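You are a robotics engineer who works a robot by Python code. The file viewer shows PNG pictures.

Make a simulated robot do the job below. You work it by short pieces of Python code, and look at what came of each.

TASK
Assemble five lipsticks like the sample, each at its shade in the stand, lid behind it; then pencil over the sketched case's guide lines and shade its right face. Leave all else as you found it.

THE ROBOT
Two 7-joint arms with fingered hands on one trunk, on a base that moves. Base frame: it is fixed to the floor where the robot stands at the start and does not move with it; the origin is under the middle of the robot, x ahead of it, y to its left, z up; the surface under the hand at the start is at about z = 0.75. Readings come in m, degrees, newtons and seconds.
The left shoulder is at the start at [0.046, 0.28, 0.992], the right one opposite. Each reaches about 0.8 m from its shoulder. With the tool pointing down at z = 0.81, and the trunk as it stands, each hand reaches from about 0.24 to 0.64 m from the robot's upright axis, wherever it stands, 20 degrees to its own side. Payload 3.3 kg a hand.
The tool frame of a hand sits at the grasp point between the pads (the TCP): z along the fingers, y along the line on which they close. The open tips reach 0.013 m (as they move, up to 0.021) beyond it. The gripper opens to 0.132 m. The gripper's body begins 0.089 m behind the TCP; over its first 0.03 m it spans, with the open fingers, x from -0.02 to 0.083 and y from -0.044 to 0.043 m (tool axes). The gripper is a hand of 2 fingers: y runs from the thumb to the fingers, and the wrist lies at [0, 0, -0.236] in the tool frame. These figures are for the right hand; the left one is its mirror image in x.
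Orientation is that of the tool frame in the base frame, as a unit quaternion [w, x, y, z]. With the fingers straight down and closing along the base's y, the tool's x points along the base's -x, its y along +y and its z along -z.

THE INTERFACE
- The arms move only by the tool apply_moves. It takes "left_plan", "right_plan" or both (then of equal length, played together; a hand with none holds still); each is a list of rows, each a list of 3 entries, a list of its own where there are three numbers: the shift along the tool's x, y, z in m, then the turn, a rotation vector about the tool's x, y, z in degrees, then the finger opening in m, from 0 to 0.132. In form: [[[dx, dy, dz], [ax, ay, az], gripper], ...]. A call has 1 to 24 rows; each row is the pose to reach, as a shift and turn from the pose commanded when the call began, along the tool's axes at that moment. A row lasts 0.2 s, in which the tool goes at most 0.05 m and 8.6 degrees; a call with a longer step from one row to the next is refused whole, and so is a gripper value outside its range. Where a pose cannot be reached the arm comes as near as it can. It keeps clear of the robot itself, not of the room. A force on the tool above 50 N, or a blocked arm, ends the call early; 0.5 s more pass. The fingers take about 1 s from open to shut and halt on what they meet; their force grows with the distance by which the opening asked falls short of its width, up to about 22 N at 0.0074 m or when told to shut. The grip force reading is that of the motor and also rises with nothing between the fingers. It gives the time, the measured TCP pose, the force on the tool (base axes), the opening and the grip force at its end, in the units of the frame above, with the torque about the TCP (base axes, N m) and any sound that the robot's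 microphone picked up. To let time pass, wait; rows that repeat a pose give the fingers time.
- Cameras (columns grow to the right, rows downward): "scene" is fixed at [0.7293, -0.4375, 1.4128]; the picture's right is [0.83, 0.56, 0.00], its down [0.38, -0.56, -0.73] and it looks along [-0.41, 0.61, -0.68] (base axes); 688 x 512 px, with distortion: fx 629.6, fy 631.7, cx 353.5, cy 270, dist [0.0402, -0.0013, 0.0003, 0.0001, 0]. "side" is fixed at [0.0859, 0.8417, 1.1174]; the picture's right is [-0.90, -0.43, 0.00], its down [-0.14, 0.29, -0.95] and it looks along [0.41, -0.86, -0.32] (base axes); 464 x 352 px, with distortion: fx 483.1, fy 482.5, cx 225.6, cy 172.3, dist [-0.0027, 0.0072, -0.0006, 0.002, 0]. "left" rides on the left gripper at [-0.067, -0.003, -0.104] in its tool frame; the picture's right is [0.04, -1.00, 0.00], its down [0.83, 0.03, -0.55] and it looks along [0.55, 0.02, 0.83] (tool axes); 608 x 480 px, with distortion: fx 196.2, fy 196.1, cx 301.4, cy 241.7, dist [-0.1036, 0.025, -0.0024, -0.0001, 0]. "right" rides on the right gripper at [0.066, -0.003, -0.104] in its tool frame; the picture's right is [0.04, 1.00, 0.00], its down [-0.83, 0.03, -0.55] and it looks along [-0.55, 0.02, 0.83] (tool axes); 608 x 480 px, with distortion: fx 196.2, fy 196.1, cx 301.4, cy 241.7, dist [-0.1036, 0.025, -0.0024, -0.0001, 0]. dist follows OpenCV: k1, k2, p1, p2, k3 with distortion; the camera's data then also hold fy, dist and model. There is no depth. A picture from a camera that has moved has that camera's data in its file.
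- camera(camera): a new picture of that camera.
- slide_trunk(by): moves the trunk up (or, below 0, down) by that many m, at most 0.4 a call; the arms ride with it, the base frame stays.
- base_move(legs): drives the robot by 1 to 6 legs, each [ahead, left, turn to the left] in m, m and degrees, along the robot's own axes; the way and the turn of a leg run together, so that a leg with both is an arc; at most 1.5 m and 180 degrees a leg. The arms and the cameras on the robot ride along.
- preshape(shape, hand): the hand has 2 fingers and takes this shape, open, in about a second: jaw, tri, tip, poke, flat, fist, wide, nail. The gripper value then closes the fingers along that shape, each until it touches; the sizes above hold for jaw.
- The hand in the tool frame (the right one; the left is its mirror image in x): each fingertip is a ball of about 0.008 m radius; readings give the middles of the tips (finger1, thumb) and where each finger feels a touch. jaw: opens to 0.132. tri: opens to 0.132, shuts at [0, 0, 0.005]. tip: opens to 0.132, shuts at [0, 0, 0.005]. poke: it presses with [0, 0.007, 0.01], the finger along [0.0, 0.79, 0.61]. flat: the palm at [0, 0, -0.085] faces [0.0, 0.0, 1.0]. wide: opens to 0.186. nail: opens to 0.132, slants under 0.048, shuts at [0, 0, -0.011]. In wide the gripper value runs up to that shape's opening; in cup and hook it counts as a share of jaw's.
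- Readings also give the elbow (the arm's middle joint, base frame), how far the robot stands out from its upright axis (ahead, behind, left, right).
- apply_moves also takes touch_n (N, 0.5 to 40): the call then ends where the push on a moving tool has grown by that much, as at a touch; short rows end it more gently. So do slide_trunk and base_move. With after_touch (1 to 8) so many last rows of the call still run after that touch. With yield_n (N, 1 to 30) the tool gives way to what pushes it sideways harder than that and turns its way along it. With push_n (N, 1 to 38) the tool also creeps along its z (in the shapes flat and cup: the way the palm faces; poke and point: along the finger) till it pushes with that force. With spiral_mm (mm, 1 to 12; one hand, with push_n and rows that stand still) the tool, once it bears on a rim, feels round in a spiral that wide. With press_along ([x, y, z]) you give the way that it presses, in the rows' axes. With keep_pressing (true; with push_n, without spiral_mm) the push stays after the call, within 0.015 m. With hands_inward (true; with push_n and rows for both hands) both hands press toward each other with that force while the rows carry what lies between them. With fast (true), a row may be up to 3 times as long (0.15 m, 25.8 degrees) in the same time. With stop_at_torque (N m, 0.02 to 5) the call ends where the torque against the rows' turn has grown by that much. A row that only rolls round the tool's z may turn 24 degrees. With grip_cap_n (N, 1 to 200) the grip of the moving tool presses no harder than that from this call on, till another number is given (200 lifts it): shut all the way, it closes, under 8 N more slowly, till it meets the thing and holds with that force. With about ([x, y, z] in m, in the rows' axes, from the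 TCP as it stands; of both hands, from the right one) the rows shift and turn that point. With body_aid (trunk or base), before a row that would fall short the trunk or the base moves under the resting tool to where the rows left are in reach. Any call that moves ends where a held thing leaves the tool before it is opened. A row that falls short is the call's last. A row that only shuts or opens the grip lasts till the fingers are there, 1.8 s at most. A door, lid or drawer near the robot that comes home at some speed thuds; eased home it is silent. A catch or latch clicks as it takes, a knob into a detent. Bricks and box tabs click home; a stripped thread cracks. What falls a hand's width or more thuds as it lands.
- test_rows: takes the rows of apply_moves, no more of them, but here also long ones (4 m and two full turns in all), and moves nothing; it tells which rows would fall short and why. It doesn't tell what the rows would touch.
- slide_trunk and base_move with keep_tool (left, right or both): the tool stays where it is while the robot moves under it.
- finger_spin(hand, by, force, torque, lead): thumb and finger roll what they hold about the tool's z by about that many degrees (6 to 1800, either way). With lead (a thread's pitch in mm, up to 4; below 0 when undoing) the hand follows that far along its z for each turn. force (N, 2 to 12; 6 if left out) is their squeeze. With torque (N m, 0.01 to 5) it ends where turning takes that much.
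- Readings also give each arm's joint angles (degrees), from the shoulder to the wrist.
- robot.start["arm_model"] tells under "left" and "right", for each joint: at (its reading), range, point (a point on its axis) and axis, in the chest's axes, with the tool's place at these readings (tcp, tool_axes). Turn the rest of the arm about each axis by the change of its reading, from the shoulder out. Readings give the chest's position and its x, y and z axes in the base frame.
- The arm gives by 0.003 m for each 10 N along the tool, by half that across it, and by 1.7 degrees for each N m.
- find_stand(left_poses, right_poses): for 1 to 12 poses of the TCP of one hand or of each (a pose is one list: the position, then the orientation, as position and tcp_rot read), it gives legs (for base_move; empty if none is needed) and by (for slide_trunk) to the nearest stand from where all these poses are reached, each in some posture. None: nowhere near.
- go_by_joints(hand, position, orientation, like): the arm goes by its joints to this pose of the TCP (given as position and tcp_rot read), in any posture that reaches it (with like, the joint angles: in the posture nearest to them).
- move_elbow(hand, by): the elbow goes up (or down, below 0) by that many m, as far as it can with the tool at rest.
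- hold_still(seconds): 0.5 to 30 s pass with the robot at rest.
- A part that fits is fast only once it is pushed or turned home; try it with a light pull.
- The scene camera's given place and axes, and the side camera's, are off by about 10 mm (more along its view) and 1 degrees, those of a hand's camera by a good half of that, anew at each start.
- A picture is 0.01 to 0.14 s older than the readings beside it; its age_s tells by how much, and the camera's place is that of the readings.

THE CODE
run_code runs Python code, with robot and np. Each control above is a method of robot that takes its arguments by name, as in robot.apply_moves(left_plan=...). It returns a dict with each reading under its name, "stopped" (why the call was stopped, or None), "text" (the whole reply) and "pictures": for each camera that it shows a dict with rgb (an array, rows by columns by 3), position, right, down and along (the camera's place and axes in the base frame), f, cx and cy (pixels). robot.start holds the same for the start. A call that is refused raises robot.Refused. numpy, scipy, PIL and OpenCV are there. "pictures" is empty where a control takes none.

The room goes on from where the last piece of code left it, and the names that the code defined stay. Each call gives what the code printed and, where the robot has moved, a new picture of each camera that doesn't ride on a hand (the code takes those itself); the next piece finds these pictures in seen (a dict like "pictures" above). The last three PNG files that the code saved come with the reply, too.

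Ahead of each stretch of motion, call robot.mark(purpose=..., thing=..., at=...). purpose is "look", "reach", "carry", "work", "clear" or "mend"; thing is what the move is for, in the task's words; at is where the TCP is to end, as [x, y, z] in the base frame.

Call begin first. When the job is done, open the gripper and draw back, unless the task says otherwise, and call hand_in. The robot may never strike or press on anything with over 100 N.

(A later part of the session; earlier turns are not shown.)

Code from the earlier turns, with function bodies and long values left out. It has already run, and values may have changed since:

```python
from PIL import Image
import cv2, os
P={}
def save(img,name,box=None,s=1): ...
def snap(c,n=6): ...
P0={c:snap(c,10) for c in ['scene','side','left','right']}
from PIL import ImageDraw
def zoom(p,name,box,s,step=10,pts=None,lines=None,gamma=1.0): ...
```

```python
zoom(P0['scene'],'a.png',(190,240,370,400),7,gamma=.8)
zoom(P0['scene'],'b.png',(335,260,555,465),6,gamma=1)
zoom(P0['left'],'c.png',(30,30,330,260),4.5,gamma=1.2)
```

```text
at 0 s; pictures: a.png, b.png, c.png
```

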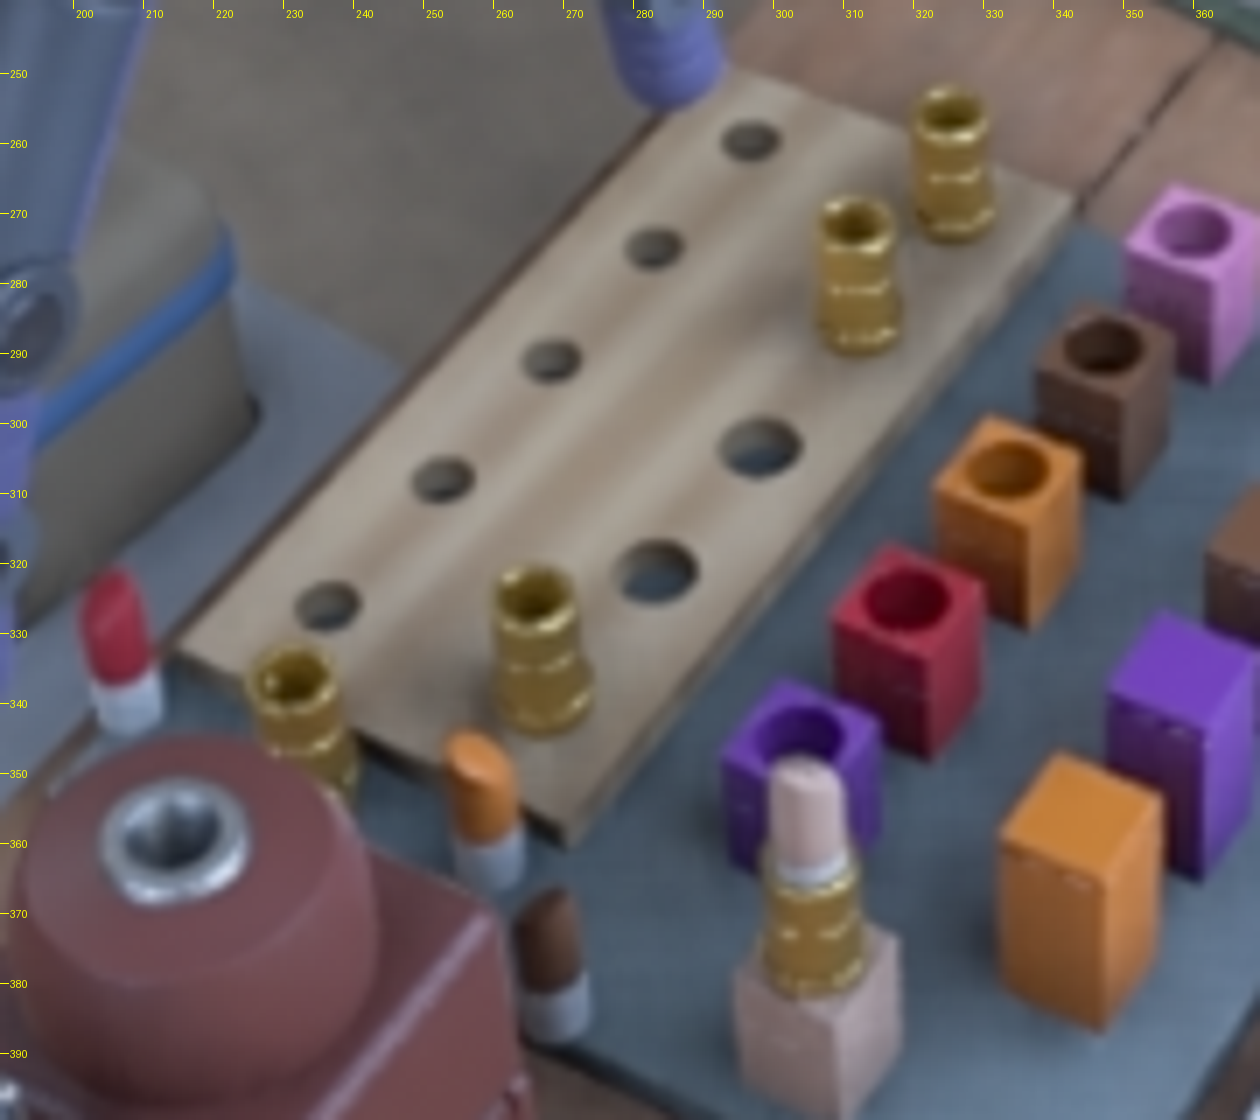

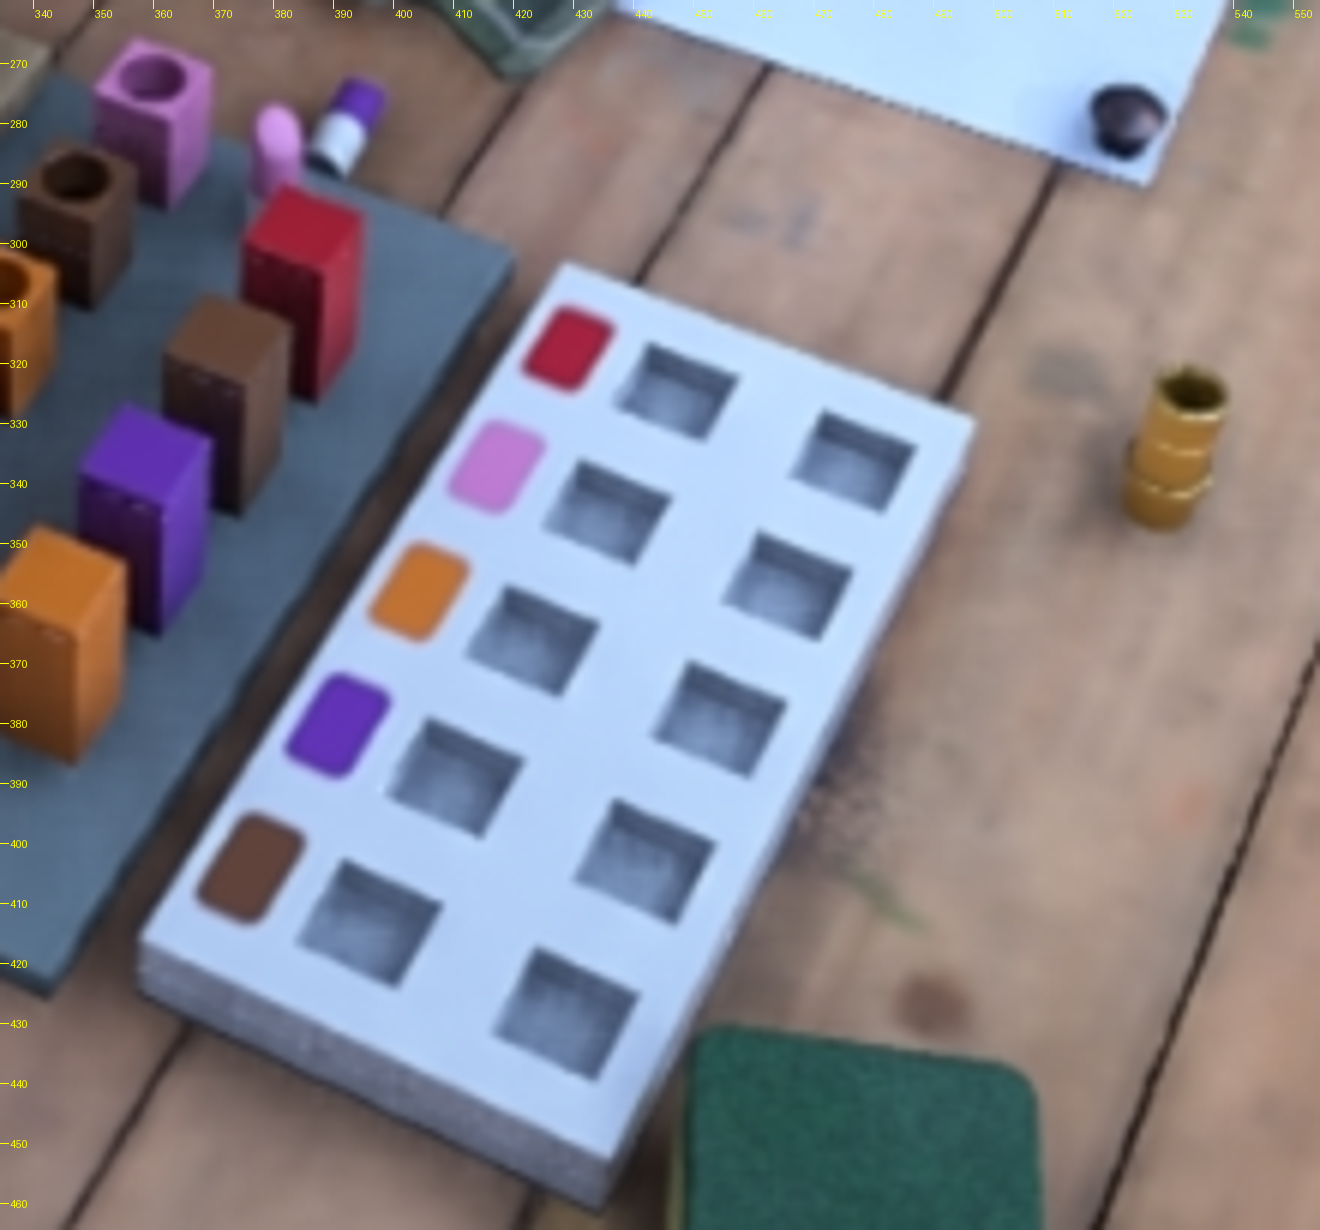

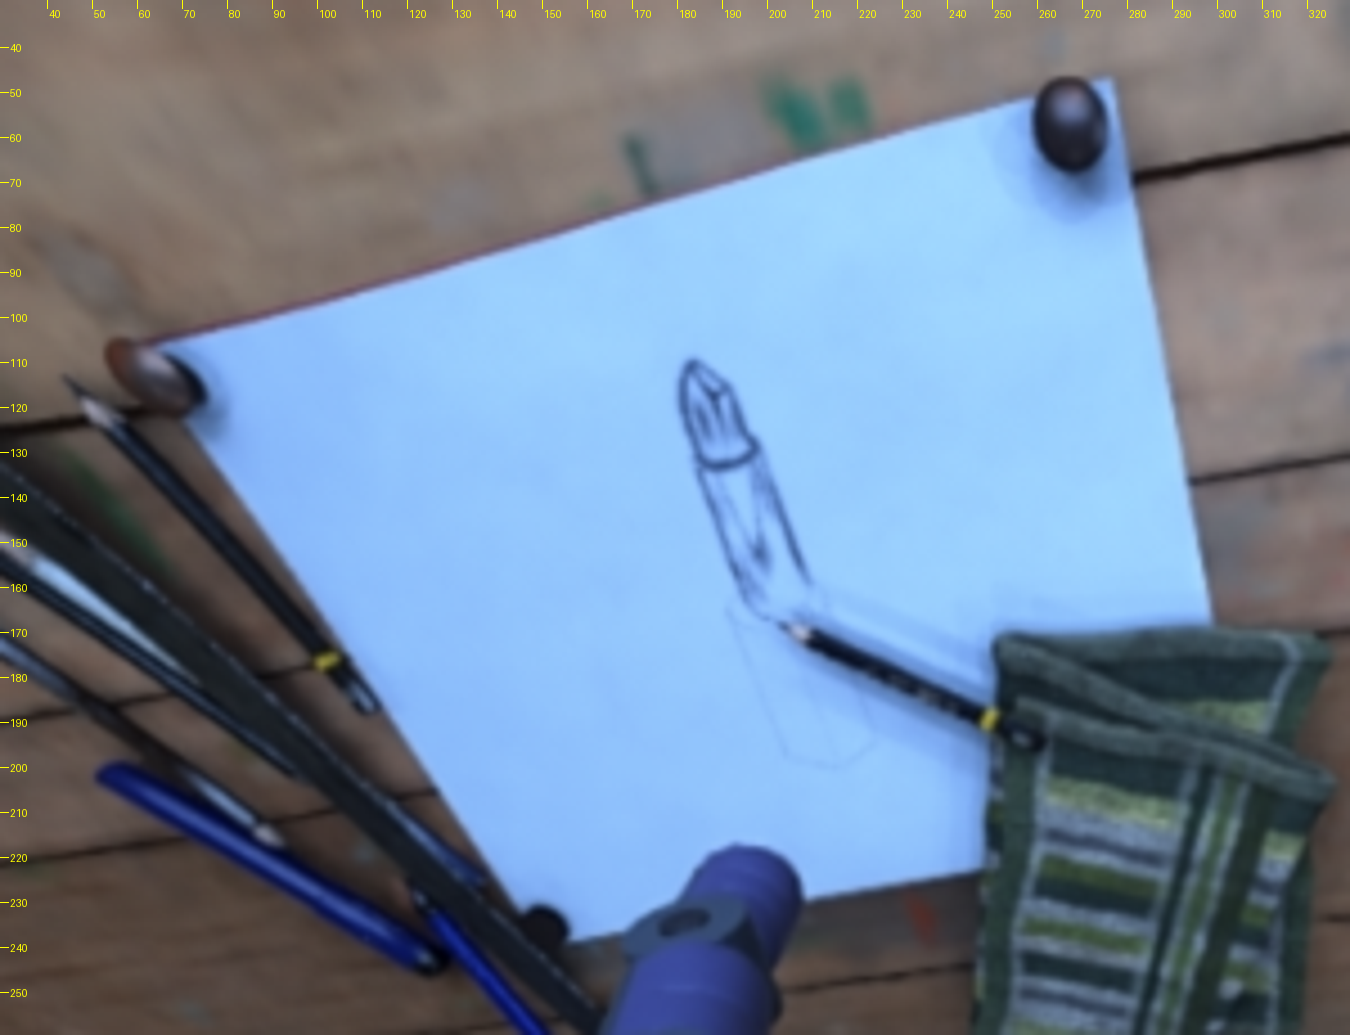

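```python
from scipy.spatial.transform import Rotation as Rot
from scipy.optimize import least_squares
np.set_printoptions(precision=4,suppress=True,linewidth=160)
CORR={c:np.zeros(6) for c in ['scene','side','left','right']}
def campose(p,corr=None):
    c=CORR[p['name']] if corr is None else corr
    R=np.array([p['right'],p['down'],p['along']]).T
    U,S,Vt=np.linalg.svd(R); R=U@Vt
    t=np.array(p['position'])+R@c[:3]
    R=R@Rot.from_rotvec(c[3:]).as_matrix()
    return R,t
def proj(p,X,corr=None):
    R,t=campose(p,corr)
    X=np.atleast_2d(X); Y=(X-t)@R
    x=Y[:,0]/Y[:,2]; y=Y[:,1]/Y[:,2]
    k1,k2,p1,p2,k3=p['dist']; r2=x*x+y*y
    f=1+k1*r2+k2*r2**2+k3*r2**3
    xd=x*f+2*p1*x*y+p2*(r2+2*x*x); yd=y*f+p1*(r2+2*y*y)+2*p2*x*y
    return np.c_[p['f']*xd+p['cx'],p['fy']*yd+p['cy']]
def ray(p,uv,corr=None):
    R,t=campose(p,corr)
    uv=np.atleast_2d(np.array(uv,float))
    xd=(uv[:,0]-p['cx'])/p['f']; yd=(uv[:,1]-p['cy'])/p['fy']
    k1,k2,p1,p2,k3=p['dist']; x=xd.copy(); y=yd.copy()
    for i in range(40):
        r2=x*x+y*y; f=1+k1*r2+k2*r2**2
        x=(xd-2*p1*x*y-p2*(r2+2*x*x))/f; y=(yd-p1*(r2+2*y*y)-2*p2*x*y)/f
    d=np.c_[x,y,np.ones_like(x)]@R.T
    return t,d/np.linalg.norm(d,axis=1)[:,None]
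def onz(p,uv,z):
    t,d=ray(p,uv); return np.squeeze(t+d*((z-t[2])/d[:,2])[:,None])
def tri(obs):
    A=np.zeros((3,3)); b=np.zeros(3)
    for p,uv in obs:
        t,d=ray(p,uv); d=d[0]; M=np.eye(3)-np.outer(d,d); A+=M; b+=M@t
    return np.linalg.solve(A,b)
def Z(x0,y0,s): return lambda X,Y:(X/s+x0-.5,Y/s+y0-.5)
def q2R(q): return Rot.from_quat([q[1],q[2],q[3],q[0]]).as_matrix()
OBS=[]
def add(p,z,d):
    for k,v in d.items(): OBS.append((p,k,np.array(z(*v))))
add(P0['scene'],Z(190,240,7),dict(h0=(750,141),h1=(653,247),h2=(551,360),h3=(443,479),h4=(327,606),H2=(760,446),H3=(656,571),s0=(950,111),s1=(855,221),s4=(536,596),sT=(293,680),cpink=(1193,231),cbrown=(1103,349),corange=(1007,469),cred=(908,599),cpurple=(799,735),lorange=(1081,811),lpurple=(1188,670)))
add(P0['scene'],Z(335,260,6),dict(SnP=(563,261),SfP=(975,420),SfM=(610,1160),SnM=(140,938),Fred=(677,391),Fpink=(607,512),Forange=(532,640),Fpurple=(455,777),Fbrown=(370,923),Bred=(854,461),Bpink=(788,585),Borange=(720,718),Bpurple=(645,861),Bbrown=(566,1013),pap=(1148,186),TfP=(515,255),TfM=(48,988),lred=(303,226),lbrown=(228,338)))
add(P0['left'],Z(330,0,4.2),dict(SnP=(200,575),SfP=(211,142),SnM=(902,476),Fred=(293,417),Fpink=(432,398),Forange=(574,380),Fpurple=(723,355),Fbrown=(894,317),Bred=(305,228),Bpink=(463,202),Borange=(632,166),cpink=(238,902),corange=(453,874),cred=(559,860),cpurple=(662,848),h0=(199,1098),h1=(285,1087),h4=(536,1053),H3=(485,966),s0=(233,1045),s4=(622,993),sT=(686,1038),TfP=(153,622),TfM=(852,535)))
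add(P0['left'],Z(30,30,4.5),dict(pap=(1113,76)))
add(P0['right'],Z(305,55,5),dict(h4=(287,188),h3=(428,183),h2=(568,179),h1=(704,175),h0=(842,170),H3=(405,388),H2=(533,383),s0=(857,386),s1=(724,390),s4=(304,400),sT=(163,292),cpurple=(281,610),cred=(408,605),corange=(533,601),cbrown=(651,597),cpink=(770,592),lorange=(277,810),lpurple=(394,803),lbrown=(511,797),lred=(624,791),SnM=(111,886),SfM=(108,1097),SnP=(668,857),Fbrown=(177,970),Fpurple=(280,965),Forange=(382,958),Bbrown=(172,1055),Bpurple=(269,1049),Borange=(366,1042),pap=(798,1035),TfM=(82,835),TfP=(690,803)))
add(P0['side'],Z(140,135,6),dict(SnP=(357,437),SfP=(62,398),SfM=(320,199),SnM=(570,229),Fred=(273,392),Fpink=(321,349),Forange=(365,310),Fpurple=(409,271),Fbrown=(447,237),Bred=(150,375),Bpink=(204,332),Borange=(253,294),Bpurple=(298,259),Bbrown=(340,225),h0=(1053,533),h1=(1073,482),h2=(1092,436),h3=(1108,392),h4=(1126,352),cpink=(692,408),cbrown=(728,363),corange=(758,323),cred=(788,286),cpurple=(814,250),s0=(885,412),s1=(911,367),s4=(979,247),sT=(1081,224),TfP=(392,493)))
CN=['scene','side','left','right']
def BA(extra=None,verbose=True):
    names=sorted({k for _,k,_ in OBS}); names=[k for k in names if sum(1 for o in OBS if o[1]==k)>1]
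    idx={k:i for i,k in enumerate(names)}
    X0=np.array([tri([(p,uv) for p,kk,uv in OBS if kk==k]) for k in names])
    groups={}
    for p,k,uv in OBS:
        if k in idx: groups.setdefault(id(p),[p,[],[]]); groups[id(p)][1].append(idx[k]); groups[id(p)][2].append(uv)
    def res(x):
        C={c:x[6*i:6*i+6] for i,c in enumerate(CN)}; X=x[24:].reshape(-1,3); r=[]
        for p,ii,uv in groups.values(): r.append(((proj(p,X[ii],C[p['name']])-np.array(uv))/.35).ravel())
        for c in CN:
            k=1 if c in('scene','side') else .55
            r.append(C[c][:3]/(.007*k)); r.append(C[c][3:]/(np.radians(.7)*k))
        if extra: r.append(extra(C,{k:X[i] for k,i in idx.items()}))
        return np.concatenate(r)
    s=least_squares(res,np.r_[np.concatenate([CORR[c] for c in CN]),X0.ravel()],loss='soft_l1',x_scale=.01)
    for i,c in enumerate(CN): CORR[c]=s.x[6*i:6*i+6]
    X=s.x[24:].reshape(-1,3)
    if verbose:
        for c in CN: print(c,CORR[c][:3]*1000,np.degrees(CORR[c][3:]))
        for p,ii,uv in groups.values():
            e=proj(p,X[ii])-np.array(uv); print(p['name'],'rms',np.sqrt((e**2).mean()),'max',names[ii[np.argmax(np.abs(e).max(1))]],np.abs(e).max())
    return {k:X[i] for k,i in idx.items()}
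W=BA()
for k in W: print(k,W[k])
S0=robot.start
def tips(r,h): return np.array(r[h+'_position'])+np.array(r[h+'_fingertips'])@q2R(r[h+'_tcp_rot']).T
T=np.r_[tips(S0,'left'),tips(S0,'right')]
def circ(p,X,rad,n=40):
    R,t=campose(p); d=X-t; L=np.linalg.norm(d); d/=L
    a=np.cross(d,[0.3,0.5,0.8]); a/=np.linalg.norm(a); b=np.cross(d,a); th=np.linspace(0,2*np.pi,n)
    return proj(p,X-d*rad*rad/L+rad*np.sqrt(1-(rad/L)**2)*(np.outer(np.cos(th),a)+np.outer(np.sin(th),b)))
zoom(P0['scene'],'a.png',(160,110,510,360),3.8,lines=[circ(P0['scene'],t,.008) for t in T],gamma=.7)
zoom(P0['right'],'b.png',(140,200,460,300),4.5,lines=[circ(P0['right'],t,.008) for t in T[2:]],gamma=.6)
zoom(P0['left'],'c.png',(140,190,460,290),4.5,lines=[circ(P0['left'],t,.008) for t in T[:2]],gamma=.8)
```

```text
scene [-10.494   13.2261  -0.2654] [-0.5657  0.5212 -0.8935]
side [0.9449 9.7144 1.3015] [ 0.1408  0.4261 -0.3985]
left [-0.4538  1.7349 -1.7385] [ 0.0613 -0.0852 -0.0199]
right [1.6518 1.9742 0.1119] [ 0.4582  0.0889 -0.1568]
scene rms 0.13928992648129146 max TfP 0.8870315172334813
left rms 0.1753594047022796 max TfM 0.6363327885679126
right rms 0.15871279286609813 max TfP 0.6239148124382154
side rms 0.2091089815556361 max TfP 0.8742038868631425
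Bbrown [ 0.5751 -0.0563  0.7643]
Borange [0.5663 0.0239 0.7641]
Bpink [0.5619 0.0641 0.764 ]
Bpurple [ 0.5708 -0.0163  0.764 ]
Bred [0.5577 0.1042 0.7637]
Fbrown [ 0.533  -0.061   0.7643]
Forange [0.5243 0.0192 0.7638]
Fpink [0.5202 0.0594 0.7637]
Fpurple [ 0.5287 -0.0208  0.7641]
Fred [0.5156 0.0994 0.7638]
H2 [0.3239 0.0158 0.7606]
H3 [ 0.3288 -0.0229  0.7616]
SfM [ 0.5976 -0.08    0.7653]
SfP [0.5745 0.1313 0.7632]
SnM [ 0.4976 -0.0904  0.7641]
SnP [0.4743 0.1204 0.7634]
TfM [ 0.4835 -0.1018  0.7492]
TfP [0.4582 0.1291 0.75  ]
cbrown [0.3772 0.0594 0.7837]
corange [0.3811 0.0221 0.7838]
cpink [0.3727 0.0982 0.7835]
cpurple [ 0.3893 -0.0541  0.7842]
cred [ 0.3854 -0.0162  0.7838]
h0 [0.2658 0.0863 0.7601]
h1 [0.2699 0.0482 0.7603]
h2 [0.274  0.0105 0.7602]
h3 [ 0.2784 -0.0277  0.7605]
h4 [ 0.2824 -0.0659  0.7607]
lbrown [0.4395 0.0281 0.7967]
lorange [ 0.4473 -0.0477  0.798 ]
lpurple [ 0.4439 -0.0095  0.7966]
lred [0.435  0.0654 0.7974]
pap [0.5721 0.2421 0.7458]
s0 [0.3159 0.092  0.7907]
s1 [0.3201 0.0542 0.7908]
s4 [ 0.3329 -0.0603  0.791 ]
sT [ 0.3099 -0.1006  0.7905]
at 0 s; pictures: a.png, b.png, c.png
```

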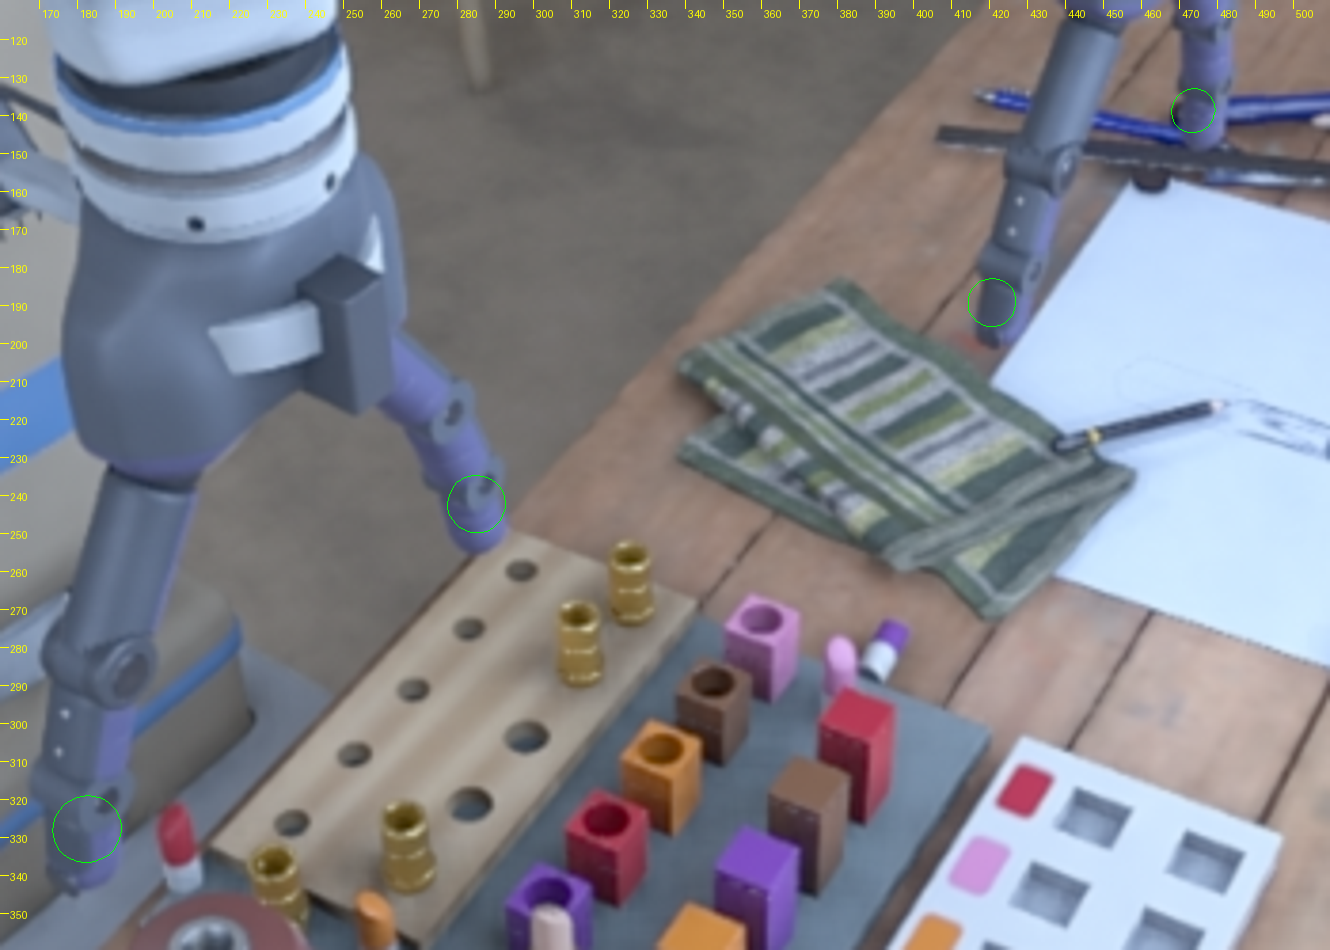

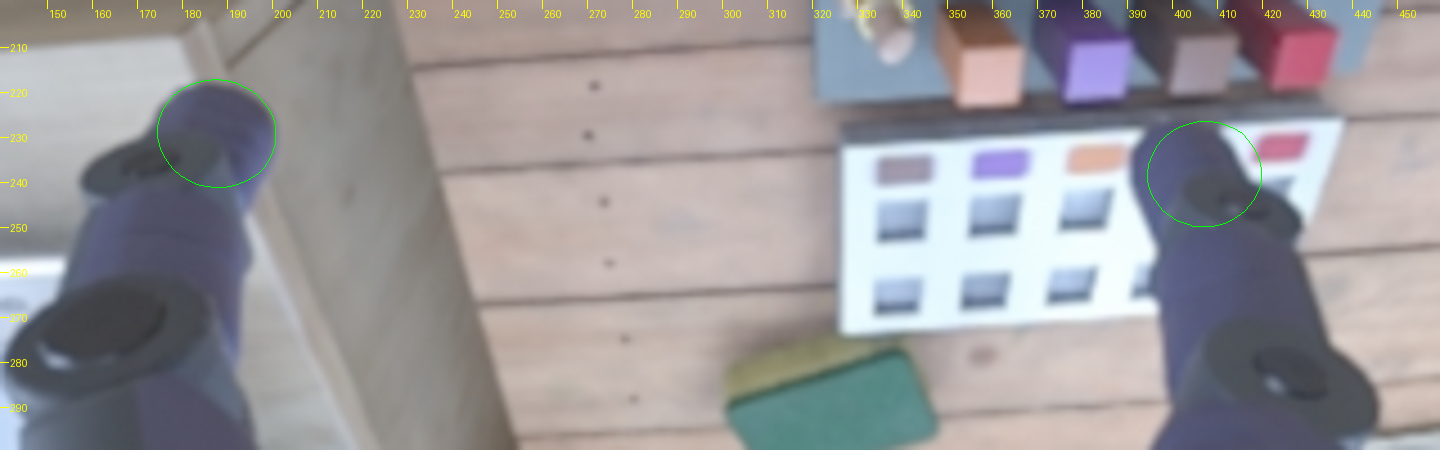

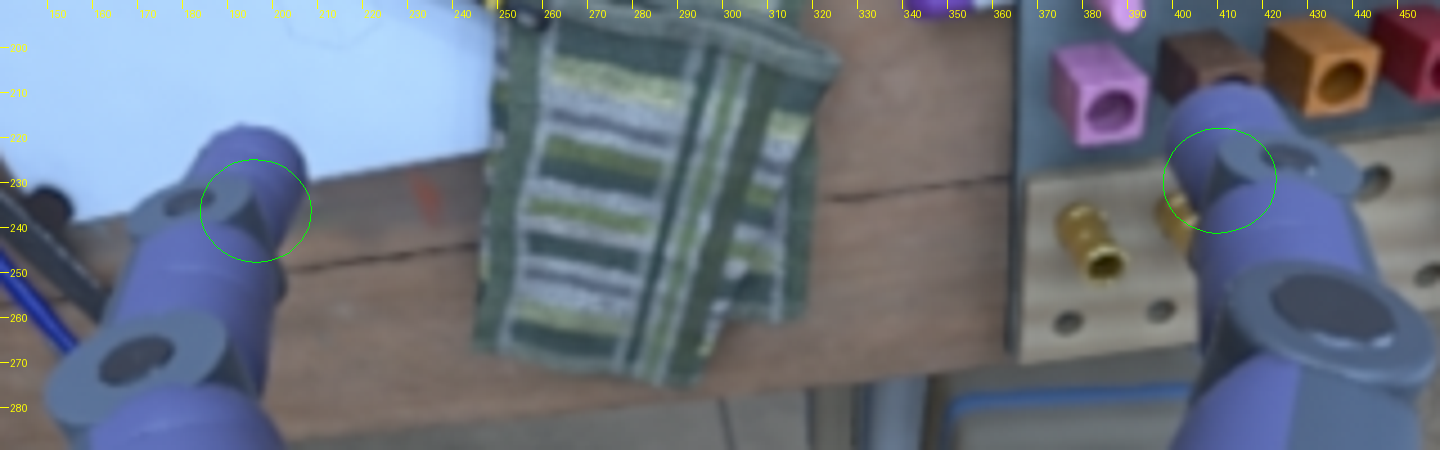

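```python
def tipsn(r,h): return np.array(r[h+'_position'])+np.array([[0,.074,.005],[0,-.0745,.005]])@q2R(r[h+'_tcp_rot']).T
T=np.r_[tipsn(S0,'left'),tipsn(S0,'right')]
zoom(P0['side'],'c.png',(140,60,330,170),7,lines=[circ(P0['side'],t,.008) for t in T],gamma=.6)
KN=[]
z=Z(160,110,3.8)
KN+=[(P0['scene'],T[0],z(1198,127),1.),(P0['scene'],T[1],z(999,323),1.),(P0['scene'],T[2],z(479,524),1.),(P0['scene'],T[3],z(83,856),1.)]
z=Z(140,200,4.5)
KN+=[(P0['right'],T[3],z(214,143),.8),(P0['right'],T[2],z(1189,180),.8)]
z=Z(140,190,4.5)
KN+=[(P0['left'],T[0],z(250,181),.8),(P0['left'],T[1],z(1226,140),.8)]
def extra(C,X):
    r=[]
    for p,Xk,uv,sg in KN: r+=list((proj(p,Xk,C[p['name']])[0]-uv)/sg)
    for grp in [[k for k in X if k[0] in 'FBS'],[k for k in X if k[0] in 'hH'],[k for k in X if k[0]=='c']]:
        zz=np.array([X[k][2] for k in grp]); r+=list((zz-zz.mean())/.0003)
    return np.array(r)
W=BA(extra)
for k in W: print(k,W[k])
for p,Xk,uv,sg in KN: print(p['name'],proj(p,Xk)[0]-uv)
zoom(P0['side'],'c.png',(140,60,330,170),7,lines=[circ(P0['side'],t,.008) for t in T],gamma=.6)
```

```text
scene [-11.5429  11.0369   3.5515] [-0.354   0.4369 -0.891 ]
side [3.8917 3.6224 1.7882] [-0.0738  0.4339 -0.5336]
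left [-1.058   6.255  -1.4987] [-0.1103 -0.0614 -0.0519]
right [ 2.4251  1.0454 -2.7702] [ 0.6294  0.4295 -0.0185]
scene rms 0.1593320608728502 max TfP 0.9292176048517149
left rms 0.19306934659919586 max TfM 0.6486809606479085
right rms 0.18124374710193686 max TfP 0.7265611763994002
side rms 0.20133002702597455 max TfP 0.7849406923790809
Bbrown [ 0.5703 -0.0539  0.7678]
Borange [0.5614 0.0259 0.7678]
Bpink [0.5569 0.0659 0.7678]
Bpurple [ 0.5659 -0.0141  0.7677]
Bred [0.5527 0.1058 0.7678]
Fbrown [ 0.5284 -0.0587  0.7679]
Forange [0.5196 0.0212 0.7677]
Fpink [0.5155 0.0612 0.7678]
Fpurple [ 0.5241 -0.0187  0.7678]
Fred [0.5109 0.101  0.7678]
H2 [0.3203 0.0175 0.7651]
H3 [ 0.325  -0.0207  0.7652]
SfM [ 0.5926 -0.0771  0.7679]
SfP [0.5693 0.1328 0.7676]
SnM [ 0.4931 -0.0879  0.7678]
SnP [0.4698 0.1218 0.7678]
TfM [ 0.479  -0.0993  0.7531]
TfP [0.4538 0.1305 0.7546]
cbrown [0.3733 0.061  0.788 ]
corange [0.3772 0.0239 0.788 ]
cpink [0.3688 0.0997 0.788 ]
cpurple [ 0.3854 -0.052   0.788 ]
cred [ 0.3815 -0.0142  0.788 ]
h0 [0.2624 0.0878 0.7651]
h1 [0.2665 0.0498 0.7651]
h2 [0.2707 0.0121 0.7651]
h3 [ 0.275  -0.0259  0.7651]
h4 [ 0.2791 -0.0638  0.7651]
lbrown [0.4354 0.0298 0.8008]
lorange [ 0.4432 -0.0457  0.8018]
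lpurple [ 0.4397 -0.0076  0.8005]
lred [0.4309 0.0669 0.8016]
pap [0.5668 0.2427 0.7506]
s0 [0.3124 0.0934 0.7952]
s1 [0.3166 0.0557 0.7953]
s4 [ 0.3293 -0.0582  0.7951]
sT [ 0.3065 -0.0984  0.7947]
scene [ 1.238  -0.8203]
scene [ 0.8204 -1.7928]
scene [ 0.3429 -0.6708]
scene [ 1.3394 -1.1735]
right [-0.4557  0.3173]
right [-1.697  -0.6372]
left [ 1.3851 -0.8723]
left [-0.8149  1.2581]
at 0 s; pictures: c.png
```

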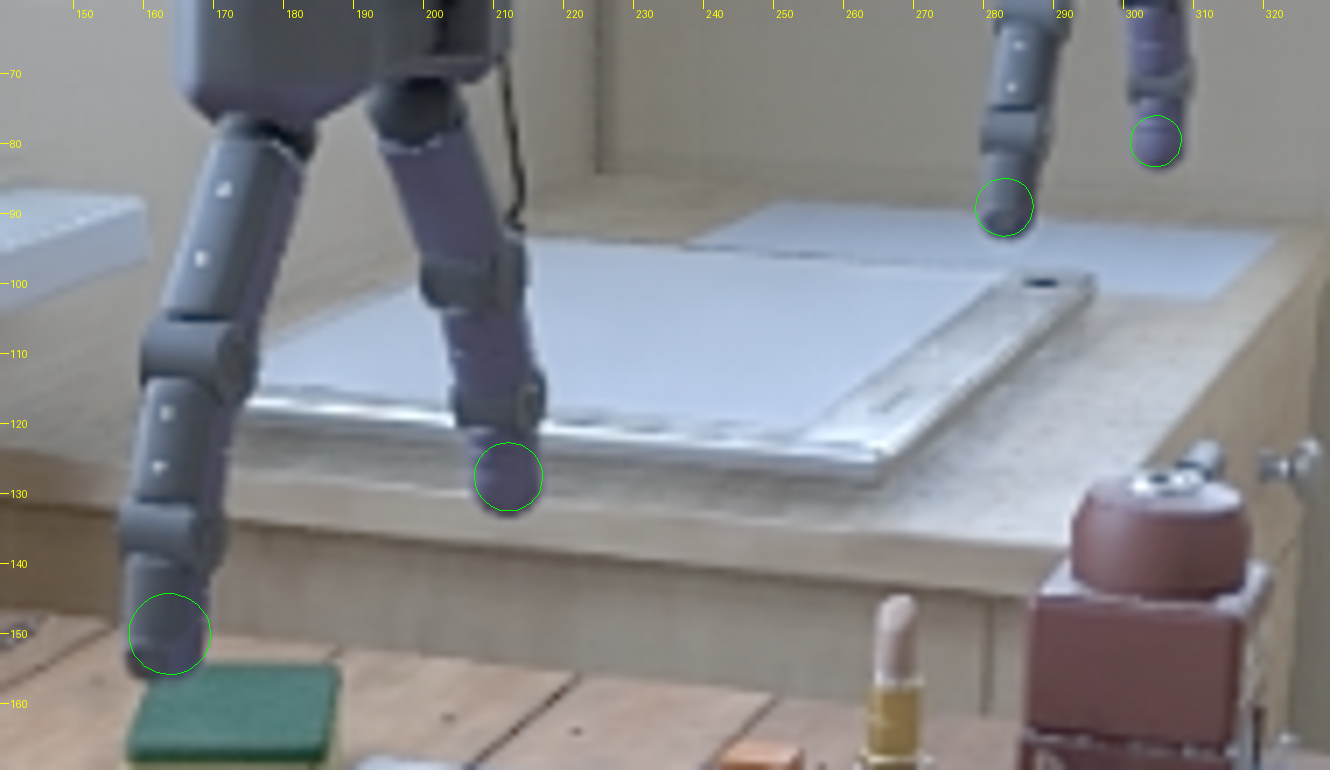

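```python
sa=Z(190,240,7); sb=Z(335,260,6); lb=Z(330,0,4.2); lc=Z(30,30,4.5); ra=Z(305,55,5); sc=Z(140,135,6)
SC,SI,LE,RI=[P0[c] for c in CN]
def show(n,obs):
    X=tri(obs); print(n,X,[np.round(proj(p,X)[0]-uv,1) for p,uv in obs]); return X
show('red tip',[(SC,sa(115,570)),(SI,sc(1208,254))])
show('red cup top',[(SC,sa(121,668)),(SI,sc(1209,314)),(LE,lb(598,1088))])
show('orange tip',[(SC,sa(467,733)),(SI,sc(983,221))])
show('orange cup top',[(SC,sa(486,824)),(LE,lb(660,932))])
show('brown tip',[(SC,sa(560,888)),(SI,sc(893,195)),(LE,lb(806,872))])
show('brown cup top',[(SC,sa(552,977)),(SI,sc(899,259)),(LE,lb(738,856))])
show('pink tip',[(SC,sb(275,103)),(SI,sc(593,378)),(LE,lb(256,826))])
show('pink cup top',[(SI,sc(584,455)),(LE,lb(229,782))])
show('sample tip',[(SC,sa(800,760)),(SI,sc(772,60)),(LE,lb(1034,790))])
show('sample sleeve top',[(SC,sa(810,862)),(SI,sc(767,135)),(LE,lb(905,780))])
show('sample case top',[(SC,sa(818,955)),(SI,sc(765,203))])
show('purple cup end',[(SC,sb(330,165)),(LE,lb(148,783)),(SI,sc(552,520))])
show('purple tip',[(SC,sb(368,85)),(LE,lb(48,800)),(SI,sc(527,590))])
z2=Z(30,110,4); z3=Z(480,200,5)
show('far sleeve top',[(SC,sb(1192,389)),(SI,z2(386,324))])
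show('sharp top',[(SC,sa(176,838)),(SI,Z(140,60,7)(1162,480)),(RI,(541/2,335/2))])
show('pencil tip',[(SC,Z(380,100,4.5)(468,522)),(SI,z2(425,694)),(LE,lc(772,620))])
show('pencil band',[(SC,Z(380,100,4.5)(307,561)),(SI,z2(609,606)),(LE,lc(990,718))])
show('pencil end',[(SC,Z(380,100,4.5)(255,572)),(SI,z2(652,588)),(LE,lc(1046,742))])
print('pencil2',onz(LE,lc(64,376),.754),onz(LE,lc(372,708),.754))
for n,uv in dict(a=(655,672),b=(828,740),c=(803,790),d=(630,720)).items(): print('pink lid top',n,onz(SC,z3(*uv),.7505+.023))
print('eraser',[onz(SC,z3(*uv),.762) for uv in [(650,770),(730,795),(685,905),(610,872)]])
print('stump',onz(SC,z3(548,608),.754),onz(SC,z3(527,942),.754))
print('sand',[onz(SC,z3(*uv),.755) for uv in [(612,678),(735,700),(803,335),(700,310)]])
print('case corners',[onz(SC,sa(*uv),.788) for uv in [(890,546),(984,582),(930,651),(833,615)]])
print('lid corners',[onz(SC,sa(*uv),.801) for uv in [(1058,752),(1163,793),(1106,872),(999,830)]])
print('hole corners',[onz(SC,sb(*uv),.7678) for uv in [(343,858),(444,904),(397,990),(295,942)]])
print('hole corners',[onz(LE,lb(*uv),.7678) for uv in [(256,377),(334,366),(329,457),(252,467)]])
print('hole corners',[onz(LE,lb(*uv),.7678) for uv in [(265,178),(355,162),(343,276),(259,290)]])
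zoom(SC,'a.png',(195,310,325,405),10,gamma=.7)
zoom(SI,'b.png',(215,135,350,240),10,gamma=.6)
zoom(SI,'c.png',(40,175,150,230),12,gamma=.7)
```

```text
red tip [ 0.2608 -0.0962  0.7925] [array([0.3, 0.2]), array([ 0.2, -0.1])]
red cup top [ 0.2604 -0.1002  0.7692] [array([-0.4, -0.1]), array([-0.3,  0.1]), array([-0. ,  0.1])]
orange tip [ 0.3385 -0.0894  0.7938] [array([-0.8, -0.3]), array([-0.5,  0.2])]
orange cup top [ 0.3414 -0.0892  0.7696] [array([-0., -0.]), array([-0., -0.])]
brown tip [ 0.3762 -0.1068  0.7935] [array([0.1, 0.6]), array([-0.3, -0.3]), array([-0.7,  0.7])]
brown cup top [ 0.3727 -0.1078  0.7684] [array([-0.1, -0.1]), array([-0.2,  0.2]), array([0.4, 0.2])]
pink tip [0.3997 0.103  0.7941] [array([-0.6, -0. ]), array([ 0.1, -0.4]), array([-0.6, -0.8])]
pink cup top [0.4036 0.1015 0.7668] [array([-0.3,  0.2]), array([0.2, 0.4])]
sample tip [ 0.4191 -0.0914  0.8416] [array([0.2, 1.1]), array([-0.6, -0.2]), array([-1.5,  2. ])]
sample sleeve top [ 0.4178 -0.0899  0.8149] [array([-0.5, -0.2]), array([ 0.1, -0.4]), array([-0.9, -0.7])]
sample case top [ 0.4178 -0.0891  0.7887] [array([-0.4, -0.1]), array([-0.3,  0. ])]
purple cup end [0.4019 0.1272 0.7565] [array([-0.7, -0.4]), array([-0. , -0.6]), array([-0.1,  0. ])]
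purple tip [0.3934 0.1616 0.7508] [array([0.2, 0.2]), array([-0.1,  0.2]), array([ 0.1, -0.1])]
far sleeve top [0.609  0.1511 0.7868] [array([ 0.1, -0. ]), array([0., 0.])]
sharp top [ 0.3621 -0.173   0.8655] [array([-0.1, -0.1]), array([-0. ,  0.1]), array([-0.1,  0.1])]
pencil tip [0.4385 0.3658 0.753 ] [array([ 0. , -0.4]), array([-0.4,  0.2]), array([0.6, 0.1])]
pencil band [0.4049 0.2981 0.7621] [array([-0.7,  0.1]), array([-0.7, -0.1]), array([-0.2, -0.1])]
pencil end [0.3953 0.2807 0.7633] [array([0.4, 0.4]), array([ 0.1, -0.1]), array([-0.1,  0.5])]
pencil2 [0.5194 0.5577 0.754 ] [0.4206 0.5258 0.754 ]
pink lid top a [0.6963 0.2075 0.7735]
pink lid top b [0.74   0.2104 0.7735]
pink lid top c [0.7396 0.1899 0.7735]
pink lid top d [0.6963 0.1873 0.7735]
eraser [array([0.7056, 0.1851, 0.762 ]), array([0.7251, 0.1889, 0.762 ]), array([0.7266, 0.147 , 0.762 ]), array([0.708 , 0.1462, 0.762 ])]
stump [0.6638 0.2339 0.754 ] [0.698  0.1198 0.754 ]
sand [array([0.6867, 0.2179, 0.755 ]), array([0.7162, 0.2294, 0.755 ]), array([0.6884, 0.3873, 0.755 ]), array([0.6595, 0.3804, 0.755 ])]
case corners [array([ 0.3708, -0.0053,  0.788 ]), array([ 0.3906, -0.0024,  0.788 ]), array([ 0.3925, -0.0219,  0.788 ]), array([ 0.3726, -0.0253,  0.788 ])]
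lid corners [array([ 0.4319, -0.0367,  0.801 ]), array([ 0.4523, -0.0336,  0.801 ]), array([ 0.4541, -0.0536,  0.801 ]), array([ 0.4337, -0.0568,  0.801 ])]
hole corners [array([ 0.5159, -0.0487,  0.7678]), array([ 0.5381, -0.0463,  0.7678]), array([ 0.5407, -0.0685,  0.7678]), array([ 0.5186, -0.0708,  0.7678])]
hole corners [array([0.5204, 0.1132, 0.7678]), array([0.523 , 0.0916, 0.7678]), array([0.501 , 0.0883, 0.7678]), array([0.4985, 0.1107, 0.7678])]
hole corners [array([0.5624, 0.1181, 0.7678]), array([0.5649, 0.0959, 0.7678]), array([0.5427, 0.0935, 0.7678]), array([0.5399, 0.1156, 0.7678])]
at 0 s; pictures: a.png, b.png, c.png
```

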